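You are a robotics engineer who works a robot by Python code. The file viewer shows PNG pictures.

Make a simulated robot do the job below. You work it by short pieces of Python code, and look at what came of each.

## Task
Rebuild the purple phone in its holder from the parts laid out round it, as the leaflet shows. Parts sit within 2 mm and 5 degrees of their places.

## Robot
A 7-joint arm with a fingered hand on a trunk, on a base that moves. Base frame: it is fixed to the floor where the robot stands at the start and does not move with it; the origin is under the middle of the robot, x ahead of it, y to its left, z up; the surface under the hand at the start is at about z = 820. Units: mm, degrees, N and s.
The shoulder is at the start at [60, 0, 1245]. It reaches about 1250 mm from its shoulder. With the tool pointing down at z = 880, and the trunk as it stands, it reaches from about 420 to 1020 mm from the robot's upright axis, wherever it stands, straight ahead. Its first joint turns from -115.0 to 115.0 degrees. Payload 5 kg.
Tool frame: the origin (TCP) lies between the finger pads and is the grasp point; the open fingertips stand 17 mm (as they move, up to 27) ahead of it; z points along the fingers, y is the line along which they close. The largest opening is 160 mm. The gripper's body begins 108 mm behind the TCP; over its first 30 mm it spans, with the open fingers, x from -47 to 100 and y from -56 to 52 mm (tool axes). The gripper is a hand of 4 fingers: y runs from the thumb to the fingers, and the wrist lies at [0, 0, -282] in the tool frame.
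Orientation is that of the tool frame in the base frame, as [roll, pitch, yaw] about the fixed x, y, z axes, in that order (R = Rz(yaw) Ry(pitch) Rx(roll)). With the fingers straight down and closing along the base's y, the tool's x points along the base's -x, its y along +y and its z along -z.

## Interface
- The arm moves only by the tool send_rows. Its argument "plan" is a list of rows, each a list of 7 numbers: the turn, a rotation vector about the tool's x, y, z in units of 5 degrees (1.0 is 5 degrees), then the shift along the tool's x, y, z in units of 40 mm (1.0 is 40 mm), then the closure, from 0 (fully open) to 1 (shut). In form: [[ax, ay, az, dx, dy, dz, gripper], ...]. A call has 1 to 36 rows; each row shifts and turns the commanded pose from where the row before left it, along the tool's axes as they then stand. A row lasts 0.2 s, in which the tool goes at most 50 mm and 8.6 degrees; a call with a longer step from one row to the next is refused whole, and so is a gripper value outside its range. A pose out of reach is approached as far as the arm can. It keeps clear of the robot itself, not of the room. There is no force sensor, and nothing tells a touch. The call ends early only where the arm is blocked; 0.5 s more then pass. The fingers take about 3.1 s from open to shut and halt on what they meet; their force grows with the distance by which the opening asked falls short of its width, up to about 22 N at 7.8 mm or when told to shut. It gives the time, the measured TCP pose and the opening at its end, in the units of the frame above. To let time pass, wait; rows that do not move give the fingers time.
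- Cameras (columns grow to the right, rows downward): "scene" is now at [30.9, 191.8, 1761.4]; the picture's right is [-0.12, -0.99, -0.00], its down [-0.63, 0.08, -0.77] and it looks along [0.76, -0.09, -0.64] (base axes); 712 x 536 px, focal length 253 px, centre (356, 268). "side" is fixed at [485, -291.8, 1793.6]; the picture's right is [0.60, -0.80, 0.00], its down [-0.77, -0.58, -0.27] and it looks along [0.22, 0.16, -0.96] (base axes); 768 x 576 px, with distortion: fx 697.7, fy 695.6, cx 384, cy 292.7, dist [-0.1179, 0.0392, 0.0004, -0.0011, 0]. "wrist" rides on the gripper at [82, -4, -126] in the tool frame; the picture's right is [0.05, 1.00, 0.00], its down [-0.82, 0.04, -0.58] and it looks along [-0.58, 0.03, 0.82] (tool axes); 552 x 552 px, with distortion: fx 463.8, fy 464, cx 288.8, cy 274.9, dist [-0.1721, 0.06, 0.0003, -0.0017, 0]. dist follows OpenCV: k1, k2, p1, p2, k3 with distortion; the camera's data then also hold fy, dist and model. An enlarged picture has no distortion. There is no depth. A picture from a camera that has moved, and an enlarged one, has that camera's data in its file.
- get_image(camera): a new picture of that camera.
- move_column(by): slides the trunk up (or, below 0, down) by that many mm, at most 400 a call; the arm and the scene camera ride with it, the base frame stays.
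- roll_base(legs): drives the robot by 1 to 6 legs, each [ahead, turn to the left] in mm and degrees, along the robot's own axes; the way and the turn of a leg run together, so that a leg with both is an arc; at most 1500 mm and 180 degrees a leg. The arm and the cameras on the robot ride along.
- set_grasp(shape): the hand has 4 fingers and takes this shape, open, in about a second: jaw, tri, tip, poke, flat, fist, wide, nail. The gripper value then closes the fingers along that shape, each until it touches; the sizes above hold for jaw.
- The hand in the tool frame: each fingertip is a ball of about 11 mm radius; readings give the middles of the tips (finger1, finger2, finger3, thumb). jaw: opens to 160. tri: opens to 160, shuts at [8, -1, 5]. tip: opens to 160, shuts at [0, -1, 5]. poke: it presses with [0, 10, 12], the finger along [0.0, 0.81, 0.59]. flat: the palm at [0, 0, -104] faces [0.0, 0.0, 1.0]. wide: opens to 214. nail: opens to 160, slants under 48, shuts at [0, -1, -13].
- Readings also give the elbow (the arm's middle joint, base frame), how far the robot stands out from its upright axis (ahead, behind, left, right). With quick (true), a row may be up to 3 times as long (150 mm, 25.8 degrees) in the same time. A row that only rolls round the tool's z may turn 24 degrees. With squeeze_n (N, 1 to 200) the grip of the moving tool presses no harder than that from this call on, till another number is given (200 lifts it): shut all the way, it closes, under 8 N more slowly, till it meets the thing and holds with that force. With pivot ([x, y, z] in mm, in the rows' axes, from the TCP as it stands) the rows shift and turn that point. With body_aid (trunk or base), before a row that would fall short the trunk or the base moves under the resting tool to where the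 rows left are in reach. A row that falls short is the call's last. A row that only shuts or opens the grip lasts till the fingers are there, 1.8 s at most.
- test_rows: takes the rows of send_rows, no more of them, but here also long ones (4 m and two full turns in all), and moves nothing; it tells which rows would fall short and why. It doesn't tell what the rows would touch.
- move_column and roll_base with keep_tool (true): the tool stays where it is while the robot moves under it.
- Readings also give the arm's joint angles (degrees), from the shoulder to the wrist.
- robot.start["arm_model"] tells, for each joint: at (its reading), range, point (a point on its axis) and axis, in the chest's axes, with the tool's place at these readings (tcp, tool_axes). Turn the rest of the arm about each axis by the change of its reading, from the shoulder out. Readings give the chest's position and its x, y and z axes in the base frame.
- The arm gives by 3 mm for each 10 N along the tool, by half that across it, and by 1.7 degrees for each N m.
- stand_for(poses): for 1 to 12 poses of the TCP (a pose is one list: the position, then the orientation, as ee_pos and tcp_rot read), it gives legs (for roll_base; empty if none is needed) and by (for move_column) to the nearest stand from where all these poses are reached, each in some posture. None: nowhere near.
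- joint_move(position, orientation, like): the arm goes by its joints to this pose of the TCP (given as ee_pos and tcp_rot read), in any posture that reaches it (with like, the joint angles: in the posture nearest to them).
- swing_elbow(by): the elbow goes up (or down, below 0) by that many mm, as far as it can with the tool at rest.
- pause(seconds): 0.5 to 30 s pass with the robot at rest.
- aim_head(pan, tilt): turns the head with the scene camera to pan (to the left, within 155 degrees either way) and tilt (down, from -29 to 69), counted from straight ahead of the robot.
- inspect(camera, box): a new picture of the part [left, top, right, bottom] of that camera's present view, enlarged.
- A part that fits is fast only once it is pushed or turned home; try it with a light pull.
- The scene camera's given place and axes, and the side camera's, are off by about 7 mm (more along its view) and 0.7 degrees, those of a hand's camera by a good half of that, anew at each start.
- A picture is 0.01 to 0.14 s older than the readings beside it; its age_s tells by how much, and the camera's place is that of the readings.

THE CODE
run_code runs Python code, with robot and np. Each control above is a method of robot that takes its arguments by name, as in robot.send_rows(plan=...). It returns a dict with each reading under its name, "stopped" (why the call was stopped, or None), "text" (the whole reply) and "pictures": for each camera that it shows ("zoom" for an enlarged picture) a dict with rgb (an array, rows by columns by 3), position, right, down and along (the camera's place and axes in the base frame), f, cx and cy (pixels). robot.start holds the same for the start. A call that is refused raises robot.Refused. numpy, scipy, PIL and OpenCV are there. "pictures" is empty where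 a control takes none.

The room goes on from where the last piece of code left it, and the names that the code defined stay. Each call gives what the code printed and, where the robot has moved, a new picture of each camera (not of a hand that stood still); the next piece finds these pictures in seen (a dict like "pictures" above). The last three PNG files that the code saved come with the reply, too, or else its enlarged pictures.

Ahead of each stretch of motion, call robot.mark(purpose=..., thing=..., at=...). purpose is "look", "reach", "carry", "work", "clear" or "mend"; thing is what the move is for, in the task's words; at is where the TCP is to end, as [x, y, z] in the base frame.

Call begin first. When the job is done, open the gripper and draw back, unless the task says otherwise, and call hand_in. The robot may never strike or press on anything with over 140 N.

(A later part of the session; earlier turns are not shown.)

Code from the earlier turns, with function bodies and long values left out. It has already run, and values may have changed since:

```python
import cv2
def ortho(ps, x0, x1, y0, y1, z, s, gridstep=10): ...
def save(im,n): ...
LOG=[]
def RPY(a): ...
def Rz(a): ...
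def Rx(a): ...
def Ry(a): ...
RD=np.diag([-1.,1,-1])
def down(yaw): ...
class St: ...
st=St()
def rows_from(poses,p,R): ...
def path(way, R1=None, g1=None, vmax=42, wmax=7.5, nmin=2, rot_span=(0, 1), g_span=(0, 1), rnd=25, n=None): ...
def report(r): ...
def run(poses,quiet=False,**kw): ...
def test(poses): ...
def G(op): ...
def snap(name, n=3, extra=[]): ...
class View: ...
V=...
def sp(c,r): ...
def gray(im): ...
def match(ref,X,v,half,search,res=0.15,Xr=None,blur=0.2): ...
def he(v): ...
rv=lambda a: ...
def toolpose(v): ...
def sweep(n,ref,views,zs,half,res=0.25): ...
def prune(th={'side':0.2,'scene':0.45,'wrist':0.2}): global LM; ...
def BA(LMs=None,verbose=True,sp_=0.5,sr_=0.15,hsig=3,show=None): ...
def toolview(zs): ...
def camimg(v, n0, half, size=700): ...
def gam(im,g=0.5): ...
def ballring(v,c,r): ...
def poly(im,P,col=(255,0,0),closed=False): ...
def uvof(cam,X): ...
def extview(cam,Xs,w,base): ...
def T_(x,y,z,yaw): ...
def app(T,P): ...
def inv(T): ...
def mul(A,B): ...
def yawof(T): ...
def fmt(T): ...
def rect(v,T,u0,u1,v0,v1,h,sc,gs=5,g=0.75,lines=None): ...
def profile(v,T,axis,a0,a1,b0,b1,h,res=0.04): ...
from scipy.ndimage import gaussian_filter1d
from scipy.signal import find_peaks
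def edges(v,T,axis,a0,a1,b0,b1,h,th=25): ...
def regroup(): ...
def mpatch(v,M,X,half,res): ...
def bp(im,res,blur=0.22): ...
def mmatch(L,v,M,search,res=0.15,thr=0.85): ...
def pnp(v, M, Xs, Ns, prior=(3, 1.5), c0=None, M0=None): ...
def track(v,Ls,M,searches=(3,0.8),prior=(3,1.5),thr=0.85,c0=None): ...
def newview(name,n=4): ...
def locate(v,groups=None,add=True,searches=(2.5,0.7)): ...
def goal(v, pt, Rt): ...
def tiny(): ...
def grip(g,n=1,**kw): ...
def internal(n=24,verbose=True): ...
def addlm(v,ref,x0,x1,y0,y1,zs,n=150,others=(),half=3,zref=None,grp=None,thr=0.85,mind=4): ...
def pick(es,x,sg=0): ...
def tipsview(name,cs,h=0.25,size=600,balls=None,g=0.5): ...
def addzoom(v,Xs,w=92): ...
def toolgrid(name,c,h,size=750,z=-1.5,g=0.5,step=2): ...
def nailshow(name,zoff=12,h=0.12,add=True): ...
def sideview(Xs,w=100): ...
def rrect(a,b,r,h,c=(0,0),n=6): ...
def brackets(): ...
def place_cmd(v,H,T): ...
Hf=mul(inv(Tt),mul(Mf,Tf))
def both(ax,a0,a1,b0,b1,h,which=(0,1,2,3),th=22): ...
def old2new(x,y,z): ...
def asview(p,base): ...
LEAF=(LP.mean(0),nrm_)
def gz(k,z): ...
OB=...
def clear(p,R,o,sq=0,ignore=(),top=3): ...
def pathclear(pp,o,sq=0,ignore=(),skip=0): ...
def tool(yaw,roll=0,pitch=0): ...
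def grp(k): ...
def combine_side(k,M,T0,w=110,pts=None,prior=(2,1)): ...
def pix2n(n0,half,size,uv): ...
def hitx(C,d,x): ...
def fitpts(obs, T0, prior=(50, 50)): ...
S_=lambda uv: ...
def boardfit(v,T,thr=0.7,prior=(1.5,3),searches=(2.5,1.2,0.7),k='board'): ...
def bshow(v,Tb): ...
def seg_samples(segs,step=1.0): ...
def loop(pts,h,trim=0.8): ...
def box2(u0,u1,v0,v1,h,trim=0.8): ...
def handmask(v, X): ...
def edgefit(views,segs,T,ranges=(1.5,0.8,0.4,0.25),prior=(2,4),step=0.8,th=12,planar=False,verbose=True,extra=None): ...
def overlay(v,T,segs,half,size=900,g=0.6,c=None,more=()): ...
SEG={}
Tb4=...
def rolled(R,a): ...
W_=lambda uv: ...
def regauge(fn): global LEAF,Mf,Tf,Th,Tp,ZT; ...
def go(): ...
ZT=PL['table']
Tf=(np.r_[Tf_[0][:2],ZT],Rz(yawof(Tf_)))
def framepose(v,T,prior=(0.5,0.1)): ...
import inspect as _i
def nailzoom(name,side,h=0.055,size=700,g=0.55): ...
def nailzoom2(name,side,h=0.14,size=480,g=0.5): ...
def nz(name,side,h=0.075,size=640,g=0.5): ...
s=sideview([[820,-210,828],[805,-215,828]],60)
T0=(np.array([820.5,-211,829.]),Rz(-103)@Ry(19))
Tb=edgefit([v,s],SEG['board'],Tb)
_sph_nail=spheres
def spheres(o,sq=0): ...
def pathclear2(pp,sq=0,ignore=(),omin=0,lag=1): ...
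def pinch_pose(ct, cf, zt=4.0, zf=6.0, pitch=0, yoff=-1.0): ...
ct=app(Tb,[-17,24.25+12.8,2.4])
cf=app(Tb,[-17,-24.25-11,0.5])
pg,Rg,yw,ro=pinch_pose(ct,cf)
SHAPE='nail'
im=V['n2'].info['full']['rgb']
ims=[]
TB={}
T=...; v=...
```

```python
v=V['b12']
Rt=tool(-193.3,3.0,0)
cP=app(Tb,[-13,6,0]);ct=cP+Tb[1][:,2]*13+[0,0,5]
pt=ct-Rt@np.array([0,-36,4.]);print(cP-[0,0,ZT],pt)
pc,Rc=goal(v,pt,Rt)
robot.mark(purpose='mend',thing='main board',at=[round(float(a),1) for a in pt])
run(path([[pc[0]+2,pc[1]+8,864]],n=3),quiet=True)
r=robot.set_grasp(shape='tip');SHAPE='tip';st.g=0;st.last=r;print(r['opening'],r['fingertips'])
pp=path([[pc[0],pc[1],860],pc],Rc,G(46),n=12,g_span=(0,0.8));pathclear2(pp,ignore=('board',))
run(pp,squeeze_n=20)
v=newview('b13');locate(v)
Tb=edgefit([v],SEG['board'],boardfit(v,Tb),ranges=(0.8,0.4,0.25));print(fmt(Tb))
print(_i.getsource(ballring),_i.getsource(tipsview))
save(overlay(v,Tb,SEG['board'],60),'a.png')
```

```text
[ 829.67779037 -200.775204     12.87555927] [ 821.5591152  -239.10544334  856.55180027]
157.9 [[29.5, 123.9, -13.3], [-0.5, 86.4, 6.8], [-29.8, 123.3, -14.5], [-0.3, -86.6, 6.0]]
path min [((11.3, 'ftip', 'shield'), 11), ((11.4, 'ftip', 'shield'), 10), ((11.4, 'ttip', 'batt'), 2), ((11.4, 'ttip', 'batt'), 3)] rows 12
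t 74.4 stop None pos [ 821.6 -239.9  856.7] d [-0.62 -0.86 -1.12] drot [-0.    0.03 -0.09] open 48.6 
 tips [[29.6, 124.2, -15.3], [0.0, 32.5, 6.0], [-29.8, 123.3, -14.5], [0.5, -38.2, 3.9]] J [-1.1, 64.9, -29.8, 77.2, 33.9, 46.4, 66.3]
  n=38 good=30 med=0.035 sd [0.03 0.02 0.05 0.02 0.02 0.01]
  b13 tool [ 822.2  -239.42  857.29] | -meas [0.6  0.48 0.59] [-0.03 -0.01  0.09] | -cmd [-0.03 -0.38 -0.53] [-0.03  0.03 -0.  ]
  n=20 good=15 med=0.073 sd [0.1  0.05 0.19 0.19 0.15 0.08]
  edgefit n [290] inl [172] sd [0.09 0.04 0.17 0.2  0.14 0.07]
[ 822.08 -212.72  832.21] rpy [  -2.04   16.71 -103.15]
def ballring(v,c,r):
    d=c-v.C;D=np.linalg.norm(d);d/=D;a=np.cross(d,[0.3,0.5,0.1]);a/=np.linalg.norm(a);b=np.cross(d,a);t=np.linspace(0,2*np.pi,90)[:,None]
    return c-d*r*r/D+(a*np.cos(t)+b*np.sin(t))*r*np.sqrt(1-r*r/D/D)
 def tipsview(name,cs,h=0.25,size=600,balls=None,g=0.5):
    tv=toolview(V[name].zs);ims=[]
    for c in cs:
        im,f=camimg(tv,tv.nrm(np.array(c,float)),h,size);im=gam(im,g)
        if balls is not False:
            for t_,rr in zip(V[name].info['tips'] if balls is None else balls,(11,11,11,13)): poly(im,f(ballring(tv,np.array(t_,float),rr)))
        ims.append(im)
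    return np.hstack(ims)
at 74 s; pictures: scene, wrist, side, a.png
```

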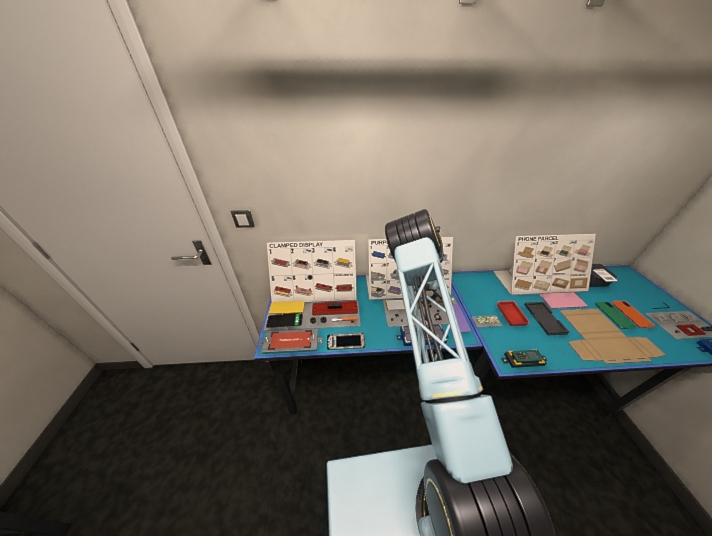

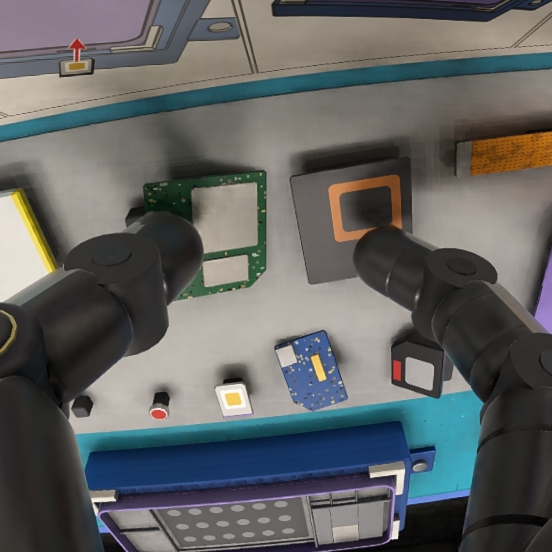

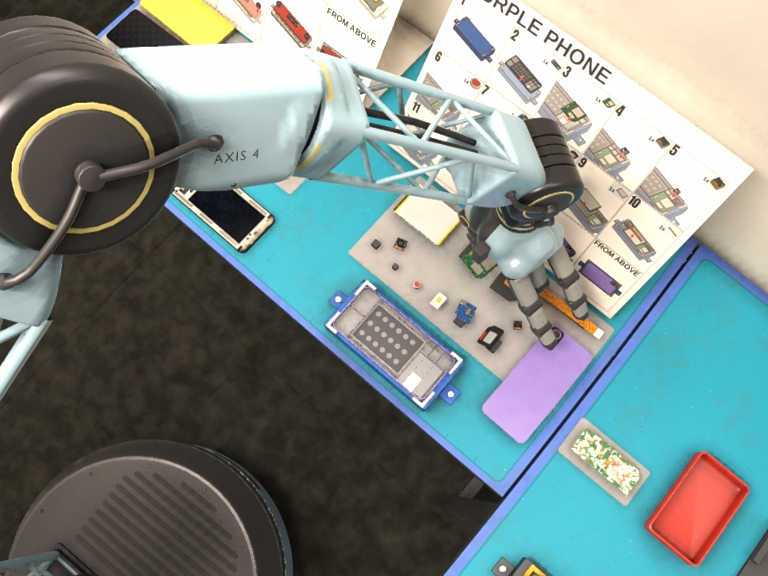

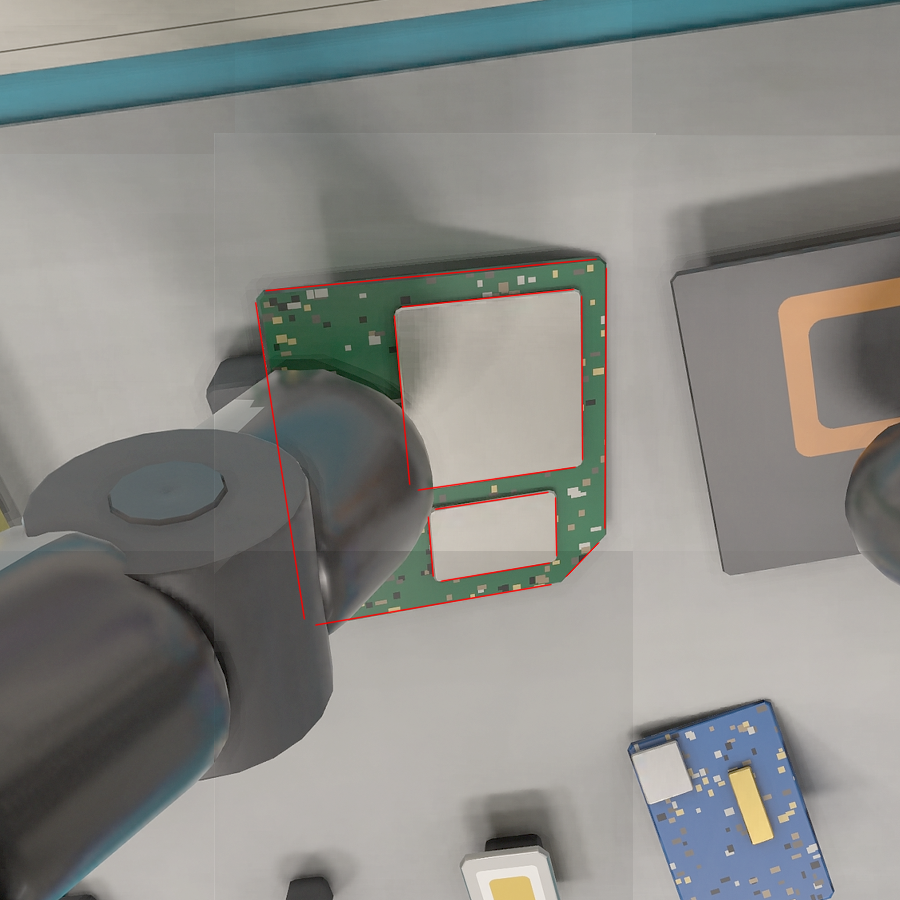

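```python
print([(np.round(a,2).tolist(),np.round(b,2).tolist()) for a,b in SEG['board']])
def segrefine(views_T,segs,rg=0.5,th=12,step=0.5):
    # for each model segment and view: the offset (mm, in the part's plane, outward normal) of the nearest strong edge
    for a,b in segs:
        d=(b-a)/np.linalg.norm(b-a);n=np.array([d[1],-d[0],0]);row=[]
        for v,T in views_T:
            t=np.arange(0,np.linalg.norm(b-a),step);P=a+d*t[:,None];X=app(T,P);k=~handmask(v,X)
            if k.sum()<6: row.append(None);continue
            o=np.arange(-1.6,1.6,0.04);im,ok=v.sample(app(T,P[k][:,None]+n*o[None,:,None]));kk=ok.all(1)
            if kk.sum()<6: row.append(None);continue
            g=np.median(np.linalg.norm(gaussian_filter1d(im[kk].astype(float),1.5,axis=1,order=1),axis=2),0)/0.04/1.73
            pk,_=find_peaks(g,height=th,prominence=th*0.5);pk=sorted(pk,key=lambda i:-g[i])[:3]
            row.append([(round(float(o[i]),2),int(g[i])) for i in sorted(pk)])
        print(np.round((a+b)/2,1),np.round(n,1)[:2],row)
s=sideview([[820,-210,828]],60)
Tb=edgefit([V['b12'],V['b13'],s],SEG['board'],(np.array([820.95,-211.71,830.14]),Rz(-103.28)@Ry(15.33)@Rx(-4.04)),ranges=(0.8,0.4,0.25));print(fmt(Tb))
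segrefine([(V['b12'],Tb),(V['b13'],Tb),(s,Tb)],SEG['board'])
tp=np.array(V['b13'].info['tips'])
save(tipsview('b13',[tp[3],tp[1]],h=0.13,size=700),'a.png')
save(np.hstack([overlay(V[k],Tb,SEG['board'],32) for k in('b12','b13')]),'b.png')
```

```text
[([-20.05, -24.3, -0.15], [13.3, -24.3, -0.15]), ([15.52, -23.38, -0.15], [20.43, -18.42, -0.15]), ([21.35, -16.2, -0.15], [21.35, 22.8, -0.15]), ([20.05, 24.1, -0.15], [-20.05, 24.1, -0.15]), ([-21.35, 22.8, -0.15], [-21.35, -23.0, -0.15]), ([-4.72, -4.8, 0.9], [16.78, -4.8, 0.9]), ([17.78, -3.8, 0.9], [17.78, 19.85, 0.9]), ([16.78, 20.85, 0.9], [-4.72, 20.85, 0.9]), ([-5.72, 19.85, 0.9], [-5.72, -3.8, 0.9]), ([-2.67, -19.8, 0.9], [12.88, -19.8, 0.9]), ([13.88, -18.8, 0.9], [13.88, -9.12, 0.9]), ([12.88, -8.12, 0.9], [-2.67, -8.12, 0.9]), ([-3.67, -9.12, 0.9], [-3.67, -18.8, 0.9])]
  edgefit n [181, 289, 245] inl [74, 155, 140] sd [0.01 0.01 0.03 0.1  0.07 0.04]
[ 820.78 -212.26  829.65] rpy [  -4.06   15.35 -103.16]
[ -3.4 -24.3  -0.2] [ 0. -1.] [[(0.2, 40)], [(-0.2, 66), (-0.04, 54), (0.12, 62)], [(-0.64, 50), (-0.28, 59), (0.12, 62)]]
[ 18.  -20.9  -0.2] [ 0.7 -0.7] [None, [(-1.36, 25), (-0.32, 410), (-0.08, 49)], [(-0.12, 95), (0.24, 148), (1.04, 33)]]
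[21.4  3.3 -0.2] [ 1. -0.] [[(-0.52, 260), (-0.44, 259), (0.68, 16)], [(0.0, 116), (0.2, 365), (0.92, 42)], [(0.04, 87), (0.36, 99), (0.92, 59)]]
[ 0.  24.1 -0.2] [0. 1.] [[(-0.08, 18), (1.4, 25)], [(-0.04, 33), (0.28, 32), (1.44, 24)], []]
[-21.4  -0.1  -0.2] [-1. -0.] [[], [(0.04, 50), (0.4, 91), (0.48, 118)], [(-0.28, 38), (0.04, 44)]]
[ 6.  -4.8  0.9] [ 0. -1.] [[], [(0.0, 229), (0.08, 239), (0.16, 217)], [(-0.44, 26), (0.0, 246)]]
[17.8  8.   0.9] [ 1. -0.] [[(-0.48, 308)], [(-0.2, 32), (0.0, 358)], [(0.12, 232)]]
[ 6.  20.8  0.9] [0. 1.] [[(-0.4, 87), (-0.16, 272), (-0.08, 272)], [(-0.28, 132), (-0.12, 302), (-0.04, 265)], []]
[-5.7  8.   0.9] [-1. -0.] [[(0.08, 101), (0.48, 464), (1.04, 26)], [(-0.12, 53), (0.2, 365), (0.44, 34)], [(-1.56, 31), (-1.24, 66)]]
[  5.1 -19.8   0.9] [ 0. -1.] [[(0.68, 13)], [(-0.04, 240), (0.04, 220)], [(-0.36, 44), (0.0, 322)]]
[ 13.9 -14.    0.9] [ 1. -0.] [None, [(-0.32, 48), (-0.08, 458)], [(-0.36, 18), (0.0, 286)]]
[ 5.1 -8.1  0.9] [0. 1.] [[], [(-0.04, 159), (0.16, 338), (0.28, 292)], [(0.24, 261)]]
[ -3.7 -14.    0.9] [-1. -0.] [[(0.88, 18), (1.08, 20), (1.36, 20)], [(-0.04, 252), (0.24, 334), (0.44, 42)], [(0.2, 308), (0.48, 41)]]
at 74 s; pictures: a.png, b.png
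```

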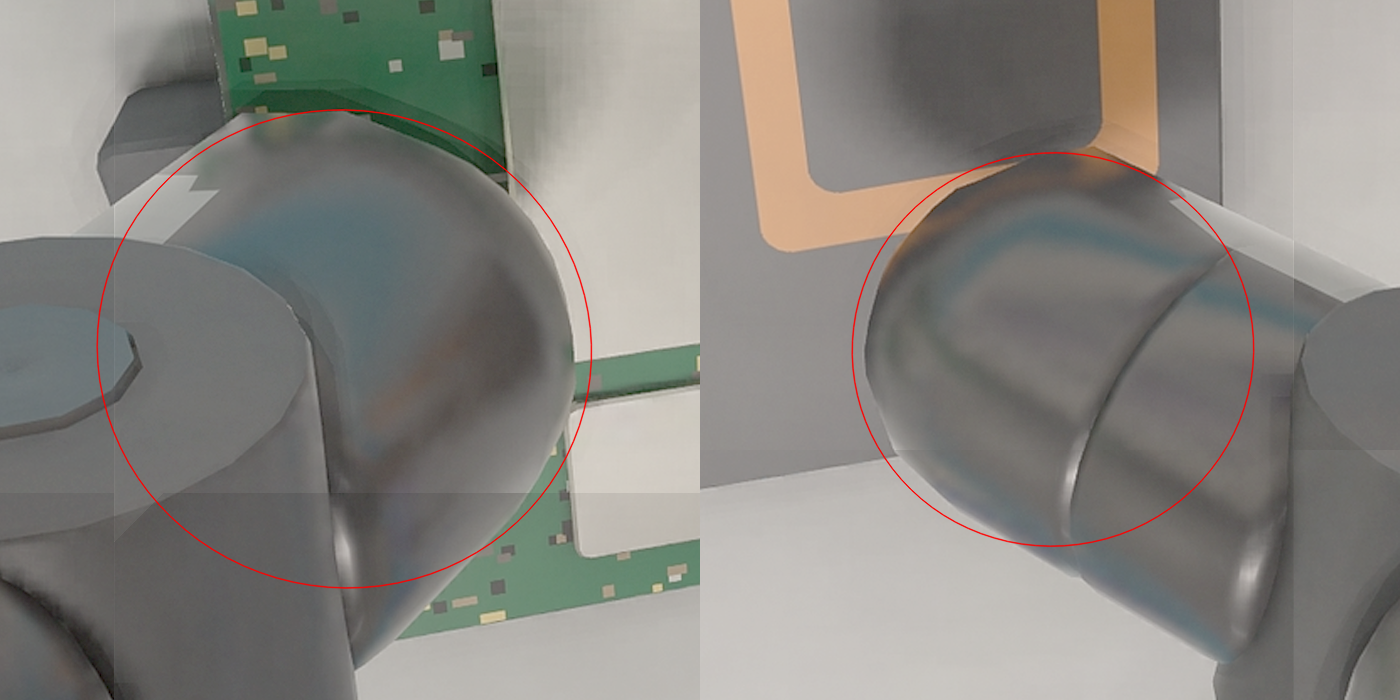

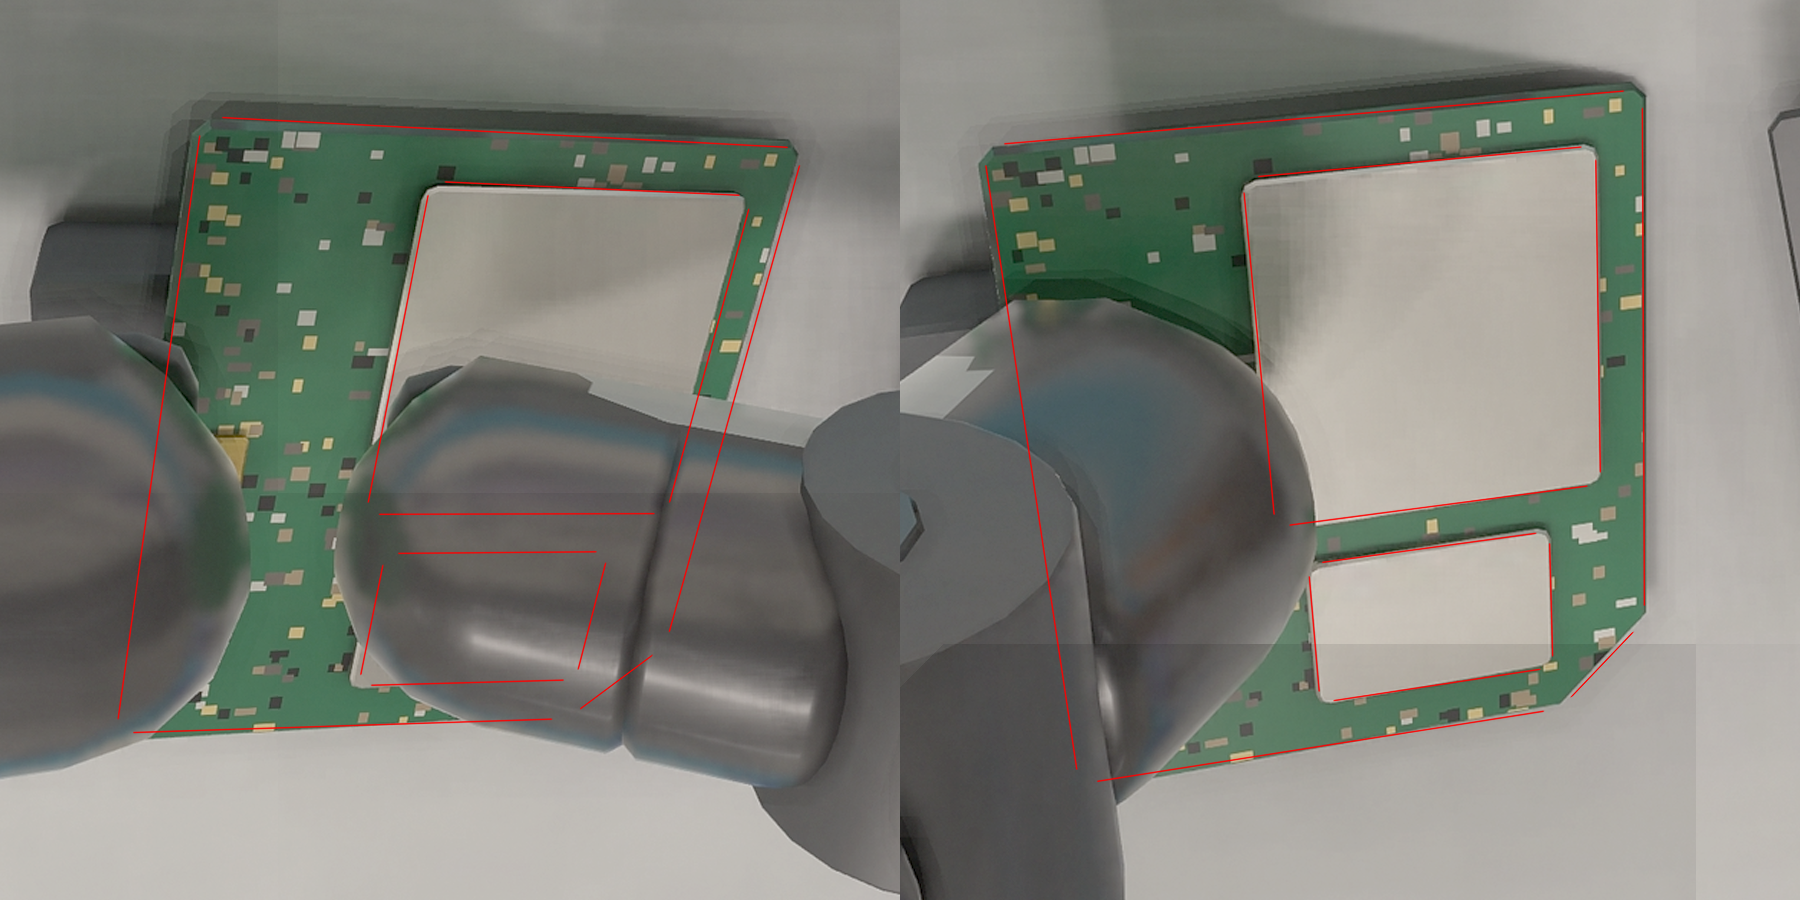

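```python
s=sideview([[742,-237,830],[738,-288,830],[829,-130,834],[829,-90,834]],60)
a=np.vstack([V['side'].ortho(712,770,-315,-210,ZT+9,8),s.ortho(712,770,-315,-210,ZT+9,8)])
b=np.vstack([V['side'].ortho(792,850,-165,-60,ZT+14.6,8),s.ortho(792,850,-165,-60,ZT+14.6,8)])
save(np.hstack([a,b]),'a.png')
save(gam(V['b13'].ortho(785,875,-300,-135,ZT+10.9,8),0.7),'b.png')
```

```text
at 74 s; pictures: a.png, b.png
```

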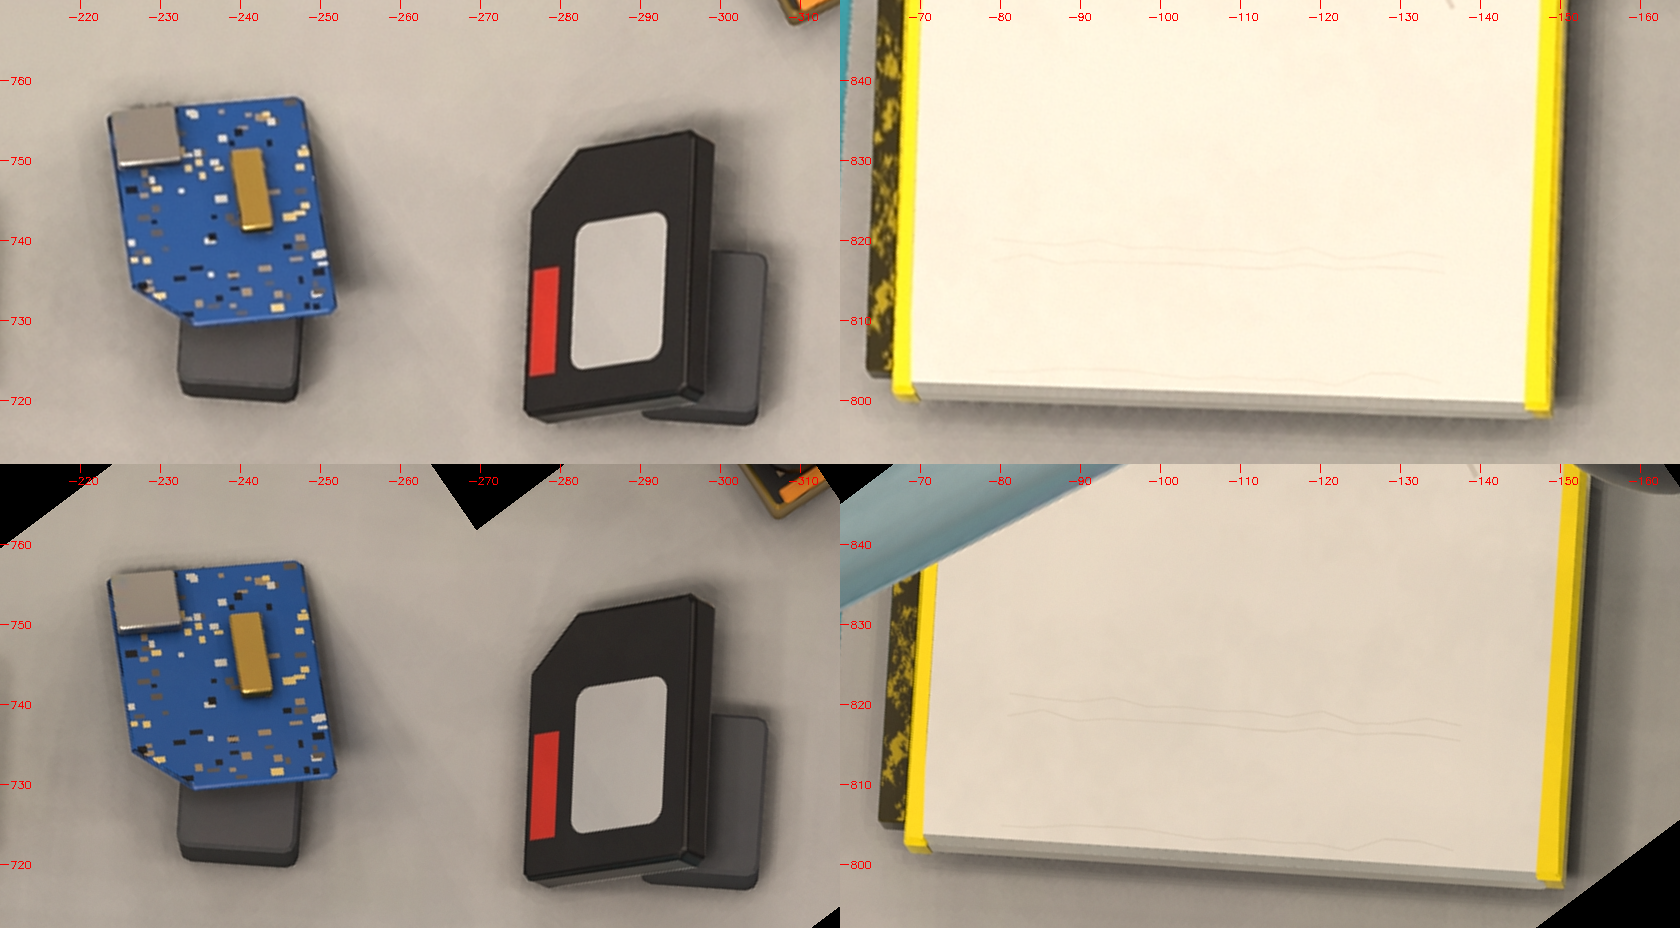

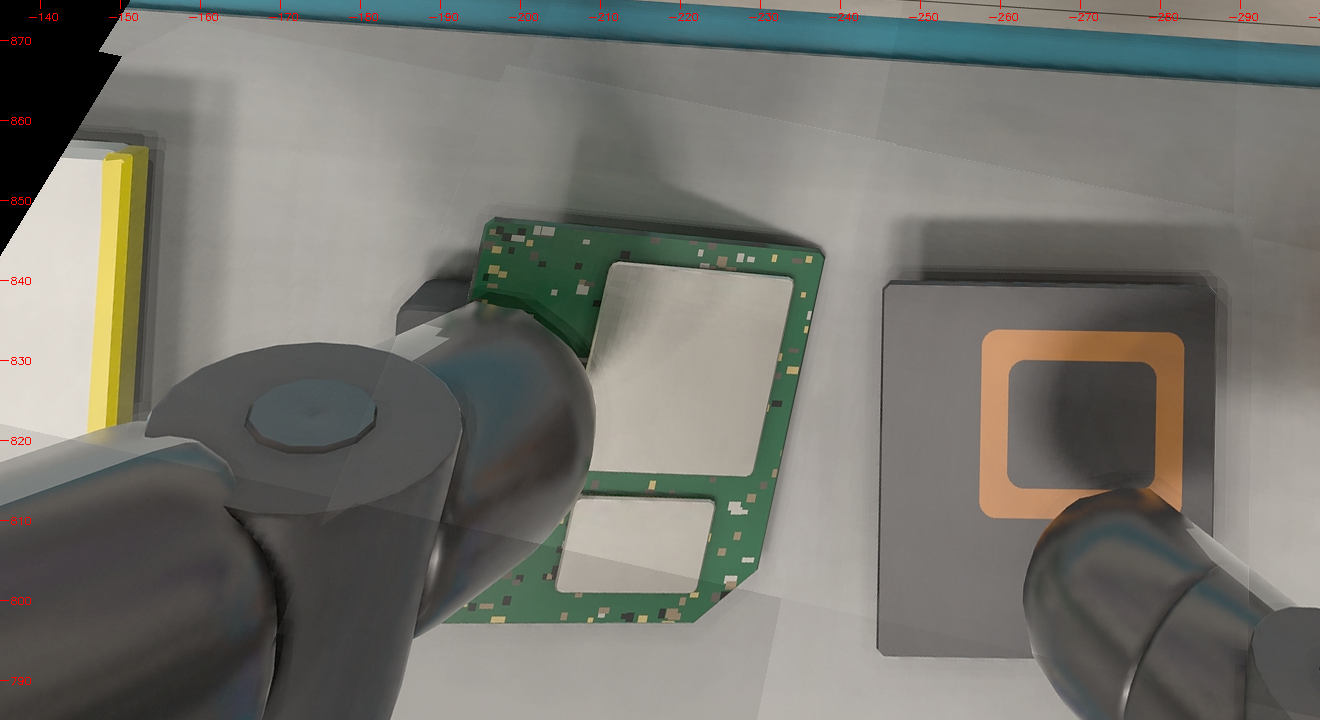

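```python
def zview(name,Xs,w=140,base=None):
    # a few enlargements only, sharing the pose of the located view base
    b=V[base];v=View(name,[b.zs[0]],'wrist',b.info);v.C=b.C.copy();v.R=b.R.copy();v.zs=[];addzoom(v,Xs,w);return v
def shift(va,vb,X,half=6,res=0.05,search=0.8):
    a,_=va.patch(np.array(X,float),half,res);b,_=vb.patch(np.array(X,float),half+search,res)
    c=cv2.matchTemplate(bp(b,res),bp(a,res),cv2.TM_CCOEFF_NORMED);i,j=np.unravel_index(c.argmax(),c.shape)
    i=np.clip(i,1,c.shape[0]-2);j=np.clip(j,1,c.shape[1]-2)
    di=0.5*(c[i-1,j]-c[i+1,j])/(c[i-1,j]-2*c[i,j]+c[i+1,j]);dj=0.5*(c[i,j-1]-c[i,j+1])/(c[i,j-1]-2*c[i,j]+c[i,j+1])
    return np.round([-(i+di-(c.shape[0]-1)/2)*res,-(j+dj-(c.shape[1]-1)/2)*res,c[i,j]],3)
XB=app(Tb,[14,-14,0]);XS=np.array([744,-237,829.])
za=zview('za',[XB,XS],100,'b13')
print(shift(V['b13'],za,XB),shift(V['b13'],za,XS))
r=robot.pause(seconds=1.5)
zb=zview('zb',[XB,XS],100,'b13')
print(shift(za,zb,XB),shift(za,zb,XS),r['t'])
tiny()
```

```text
[ 0.064 -0.001  0.943] [ 0.006 -0.039  0.947]
[-0.125 -0.041  0.944] [-0.206 -0.235  0.962] 75.9
at 76 s; pictures: scene, wrist, side, t.png
```

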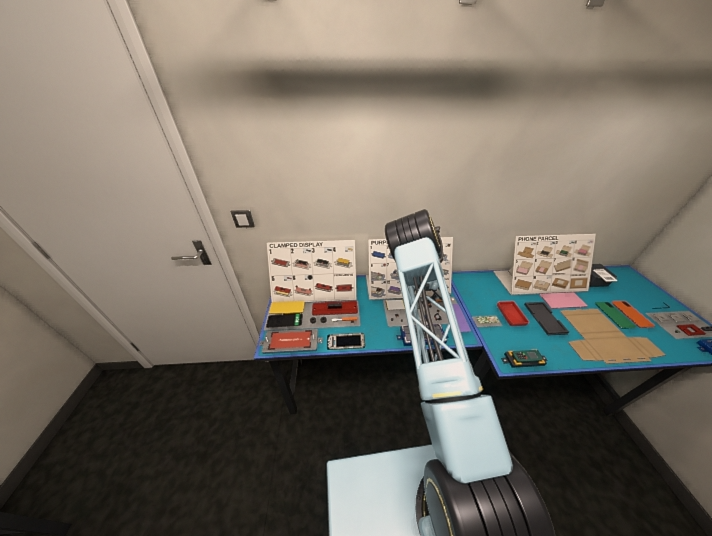

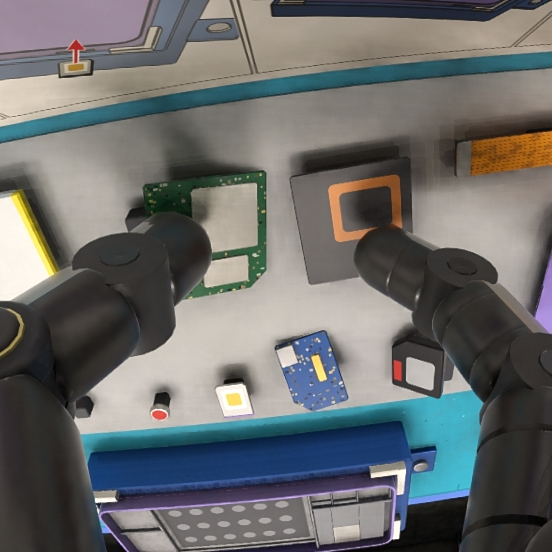

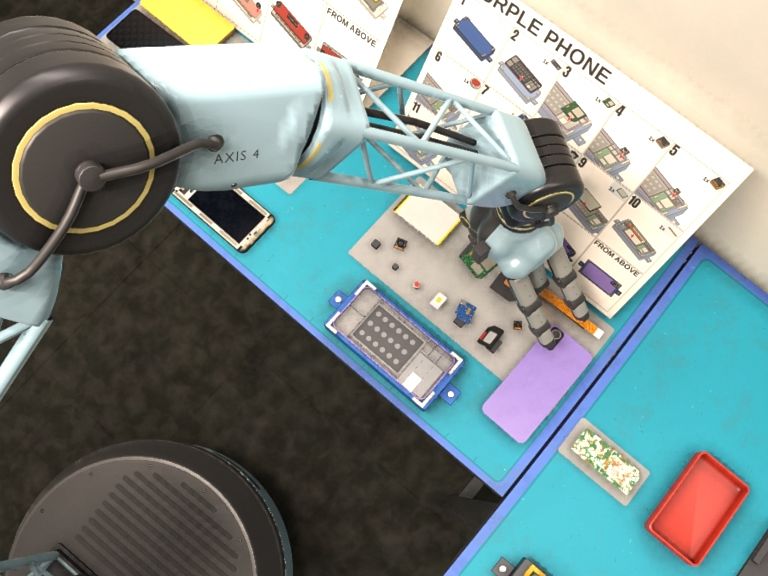

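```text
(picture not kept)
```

```python
st.last=r;print(r['opening'],r['fingertips'])
print('Hf',fmt(Hf),'Tf',fmt(Tf))
for sg in (1,-1):
    for h in (9.4,0): print(sg,h,np.round(app(Hf,[0,sg*37.85,h]),2))
for k in ('w8','w9','w10','w11','n6','n7','n8'):
    v=V[k];Tt=toolpose(v)
    try:
        T=framepose(v,Tf if k!='n8' else mul(Tt,Hf),prior=(2,2));H=mul(inv(Tt),T)
        print(k,v.info['opening'],v.info['tips'][1],v.info['tips'][3],'TCP h',round(Tt[0][2]-ZT,2),'frame',fmt(T),[np.round(app(H,[0,sg*37.85,9.4]),1).tolist() for sg in (1,-1)])
    except Exception as e: print(k,e)
ims=[]
for k in ('w9','w10','w11'):
    tp=np.array(V[k].info['tips']);ims.append(tipsview(k,[tp[3],tp[1]],h=0.2,size=600))
save(np.vstack(ims),'a.png')
```

```text
45.7 [[30.3, 125.3, -15.6], [0.0, 32.5, 6.0], [-29.3, 121.6, -13.0], [0.2, -35.6, 3.4]]
Hf [ 2.08 -1.53 15.17] rpy [179.96  -0.04 179.91] Tf [693.83   0.68 820.29] rpy [ 0.    0.   -1.85]
1 9.4 [ 2.14 36.32  5.8 ]
1 0 [ 2.14 36.32 15.2 ]
-1 9.4 [  2.02 -39.37   5.74]
-1 0 [  2.02 -39.38  15.14]
too few 0
w8 0.1 [-0.2 10.   6.5] [ 0.1 -8.1  2.7] TCP h 58.68 frame [693.83   0.68 820.29] rpy [ 0.    0.   -1.85] [[228.3, 32.0, 48.8], [152.6, 34.7, 49.1]]
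  n=57 good=52 med=0.017 sd [0.02 0.01 0.04 0.06 0.03 0.01]
w9 84.9 [-0.1 53.8  6.1] [ -0.2 -54.9   4. ] TCP h 18.47 frame [693.81  -0.47 820.26] rpy [ 0.07 -0.05 -2.43] [[0.6, 36.1, 9.1], [0.6, -39.6, 9.1]]
  n=57 good=51 med=0.018 sd [0.02 0.01 0.04 0.06 0.04 0.01]
w10 72.9 [ 0.3 45.5  7. ] [  0.6 -51.4   4.9] TCP h 18.56 frame [693.84  -0.52 820.25] rpy [ 0.1  -0.04 -2.71] [[0.4, 35.6, 9.3], [0.7, -40.1, 9.1]]
  n=45 good=41 med=0.029 sd [0.02 0.01 0.04 0.09 0.06 0.02]
w11 65.2 [-0.8 43.2  8.2] [ -0.8 -46.2   4.8] TCP h 23.58 frame [694.6   -1.89 820.19] rpy [-0.06 -0.05 -2.95] [[-0.1, 36.0, 14.2], [0.6, -39.7, 14.3]]
  n=4 good=3 med=0.034 sd [0.15 0.26 0.99 0.81 1.02 0.21]
n6 57.8 [-0.2 40.1 -4. ] [  0.5 -41.6  -5.8] TCP h 15.83 frame [693.45  -0.64 823.9 ] rpy [ 1.39  1.37 -2.62] [[3.2, 37.6, 1.8], [2.8, -38.1, 3.8]]
  n=55 good=52 med=0.022 sd [0.02 0.01 0.04 0.06 0.04 0.01]
n7 57.1 [ 0.  40.8 -2.8] [  0.4 -40.7  -7.6] TCP h 15.44 frame [694.62  -1.09 821.43] rpy [-1.75 -0.   -2.86] [[2.1, 37.8, 6.0], [2.0, -37.9, 3.8]]
  n=56 good=51 med=0.016 sd [0.02 0.01 0.04 0.06 0.03 0.01]
n8 57.9 [ 0.  38.4 -3.6] [ -0.5 -40.6  -7.5] TCP h 21.87 frame [694.79  -2.65 826.61] rpy [-0.18  0.06 -2.86] [[2.1, 35.9, 6.2], [2.0, -39.8, 6.1]]
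at 76 s; pictures: a.png
```

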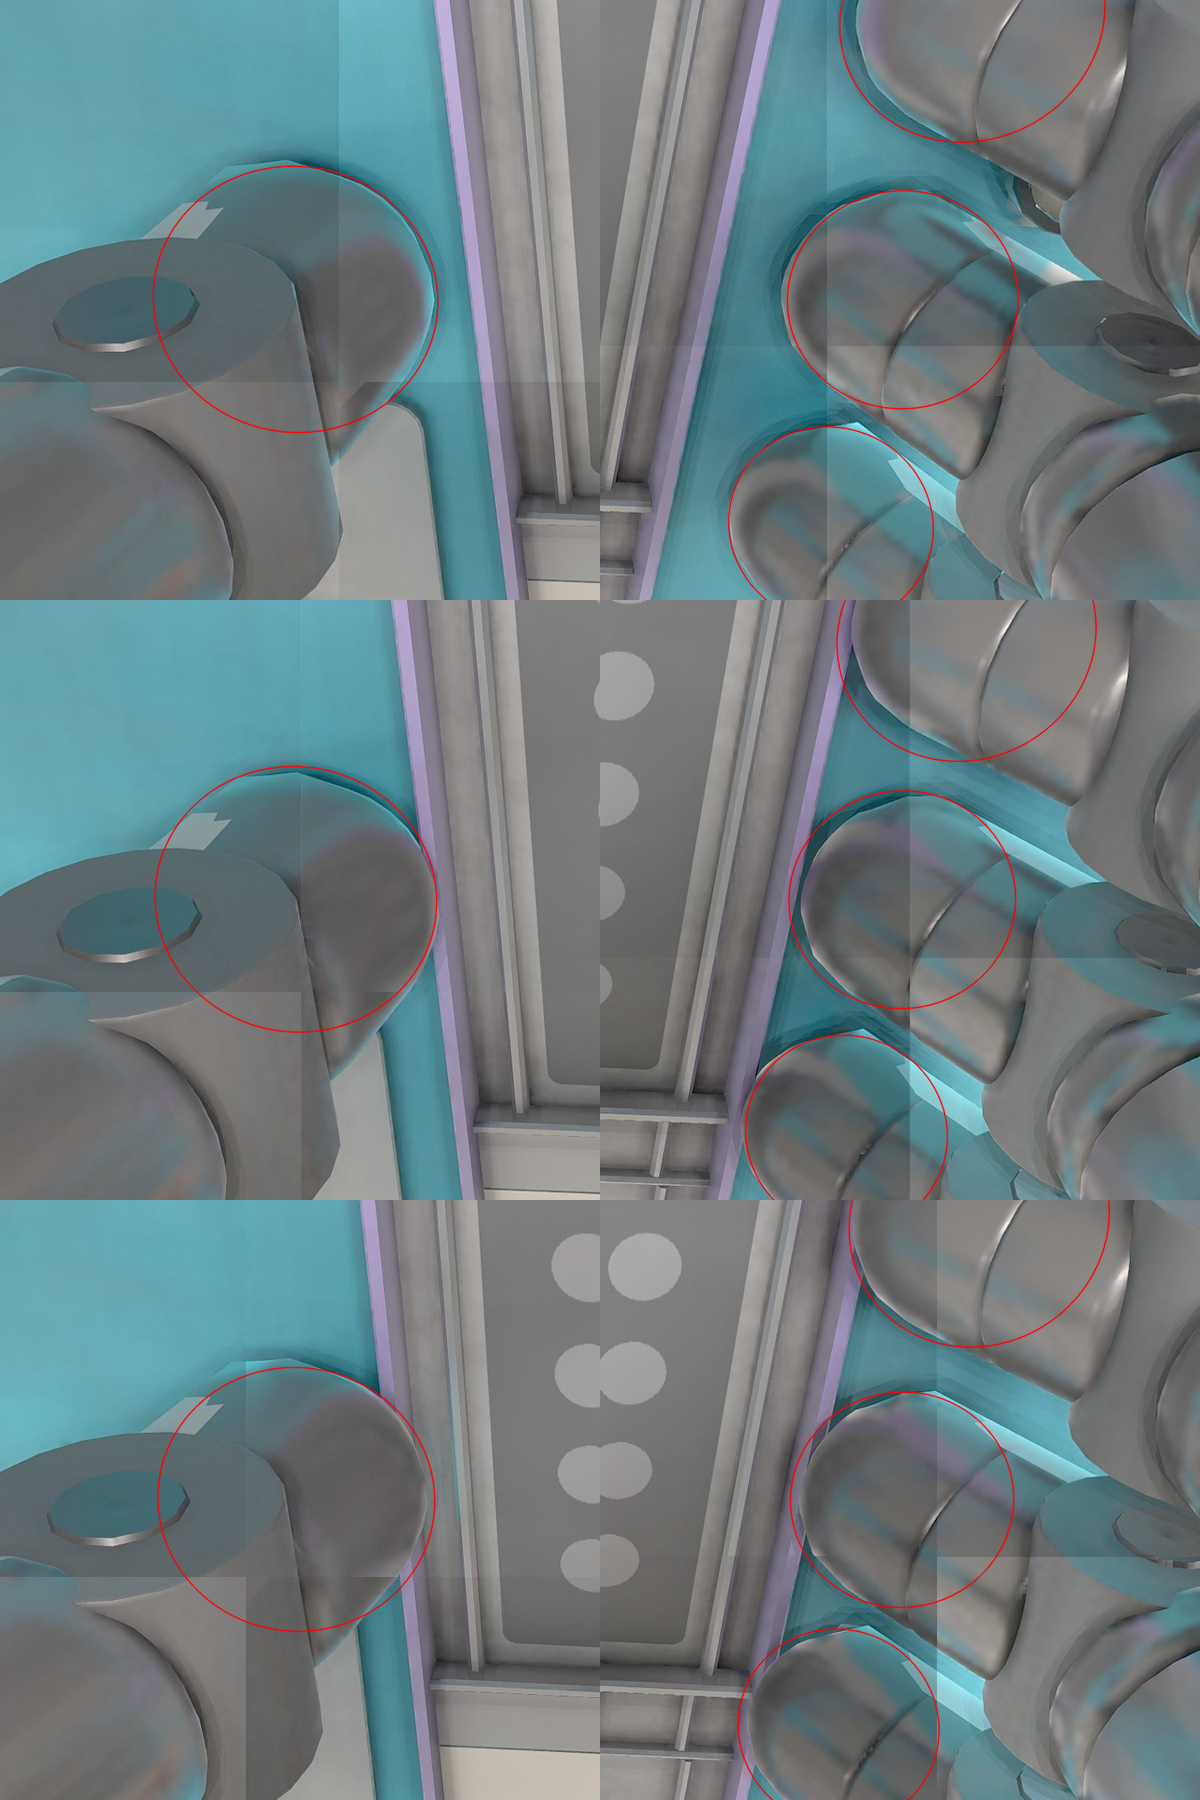

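```python
for k in ('w5','w6','w7'): print(k,V[k].info['opening'],V[k].info['tips'][1],V[k].info['tips'][3],round(toolpose(V[k])[0][2]-ZT,2),round(V[k].info['cmd'][0][2]-ZT,2))
v=V['b13'];Rt=toolpose(v)[1];nl=np.array([0.2,-41.4,17.8])
c=app(Tb,[-12.5,-3,0]);print(c-[0,0,ZT])
pA=goal(v,c+[0,0,2.0]-Rt@nl,Rt)[0];pB=goal(v,np.array([c[0],c[1]+0.4,ZT+9.7])-Rt@nl,Rt)[0];pC=pB+[0,12.0,0]
robot.mark(purpose='mend',thing='main board',at=[round(float(a),1) for a in pC])
pp=path([pA,pB],n=5,rnd=2);pp+=[(pB+(pC-pB)*e,st.R,st.g) for e in (0.1,0.35,0.65,0.9,1.0)]
run(pp)
v=newview('b14');locate(v)
T0=(np.array([820.8,-200.5,ZT+10.9]),Rz(-103))
T=boardfit(v,T0,prior=(3,6),searches=(4,2.5,1.2,0.7),thr=0.6);print(fmt(T))
s=sideview([[820,-205,828]],60)
save(np.hstack([overlay(v,T,SEG['board'],45),overlay(s,T,SEG['board'],45)]),'a.png')
```

```text
w5 63.9 [-1.1 42.4  6.2] [ -0.5 -43.4   4.6] 22.88 20.29
w6 83.4 [ 0.3 51.6  6.5] [  0.2 -55.2   4.4] 18.34 15.09
w7 71.7 [ 0.1 41.9  7. ] [ -0.9 -53.    4.4] 18.32 15.38
[ 820.59955909 -199.89209507   12.87300011]
t 78.1 stop None pos [ 811.8 -228.7  851.6] d [ 0.85 -2.32  1.19] drot [ 0.26 -0.13 -0.29] open 44.7 
 tips [[30.3, 125.3, -15.6], [0.0, 32.5, 6.0], [-29.3, 121.6, -13.0], [-0.7, -33.9, 4.4]] J [-1.8, 64.1, -29.2, 79.8, 34.3, 44.6, 66.0]
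  n=40 good=31 med=0.048 sd [0.02 0.02 0.04 0.02 0.02 0.01]
  b14 tool [ 811.86 -226.7   851.48] | -meas [ 0.06  2.   -0.12] [-0.    0.02  0.11] | -cmd [ 0.92 -0.32  1.07] [ 0.26 -0.11 -0.18]
  n=4 good=3 med=0.041 sd [0.11 0.08 0.19 0.49 0.58 0.32]
[ 818.47 -201.24  826.93] rpy [  -4.53   37.16 -111.14]
at 79 s; pictures: scene, wrist, side, a.png
```

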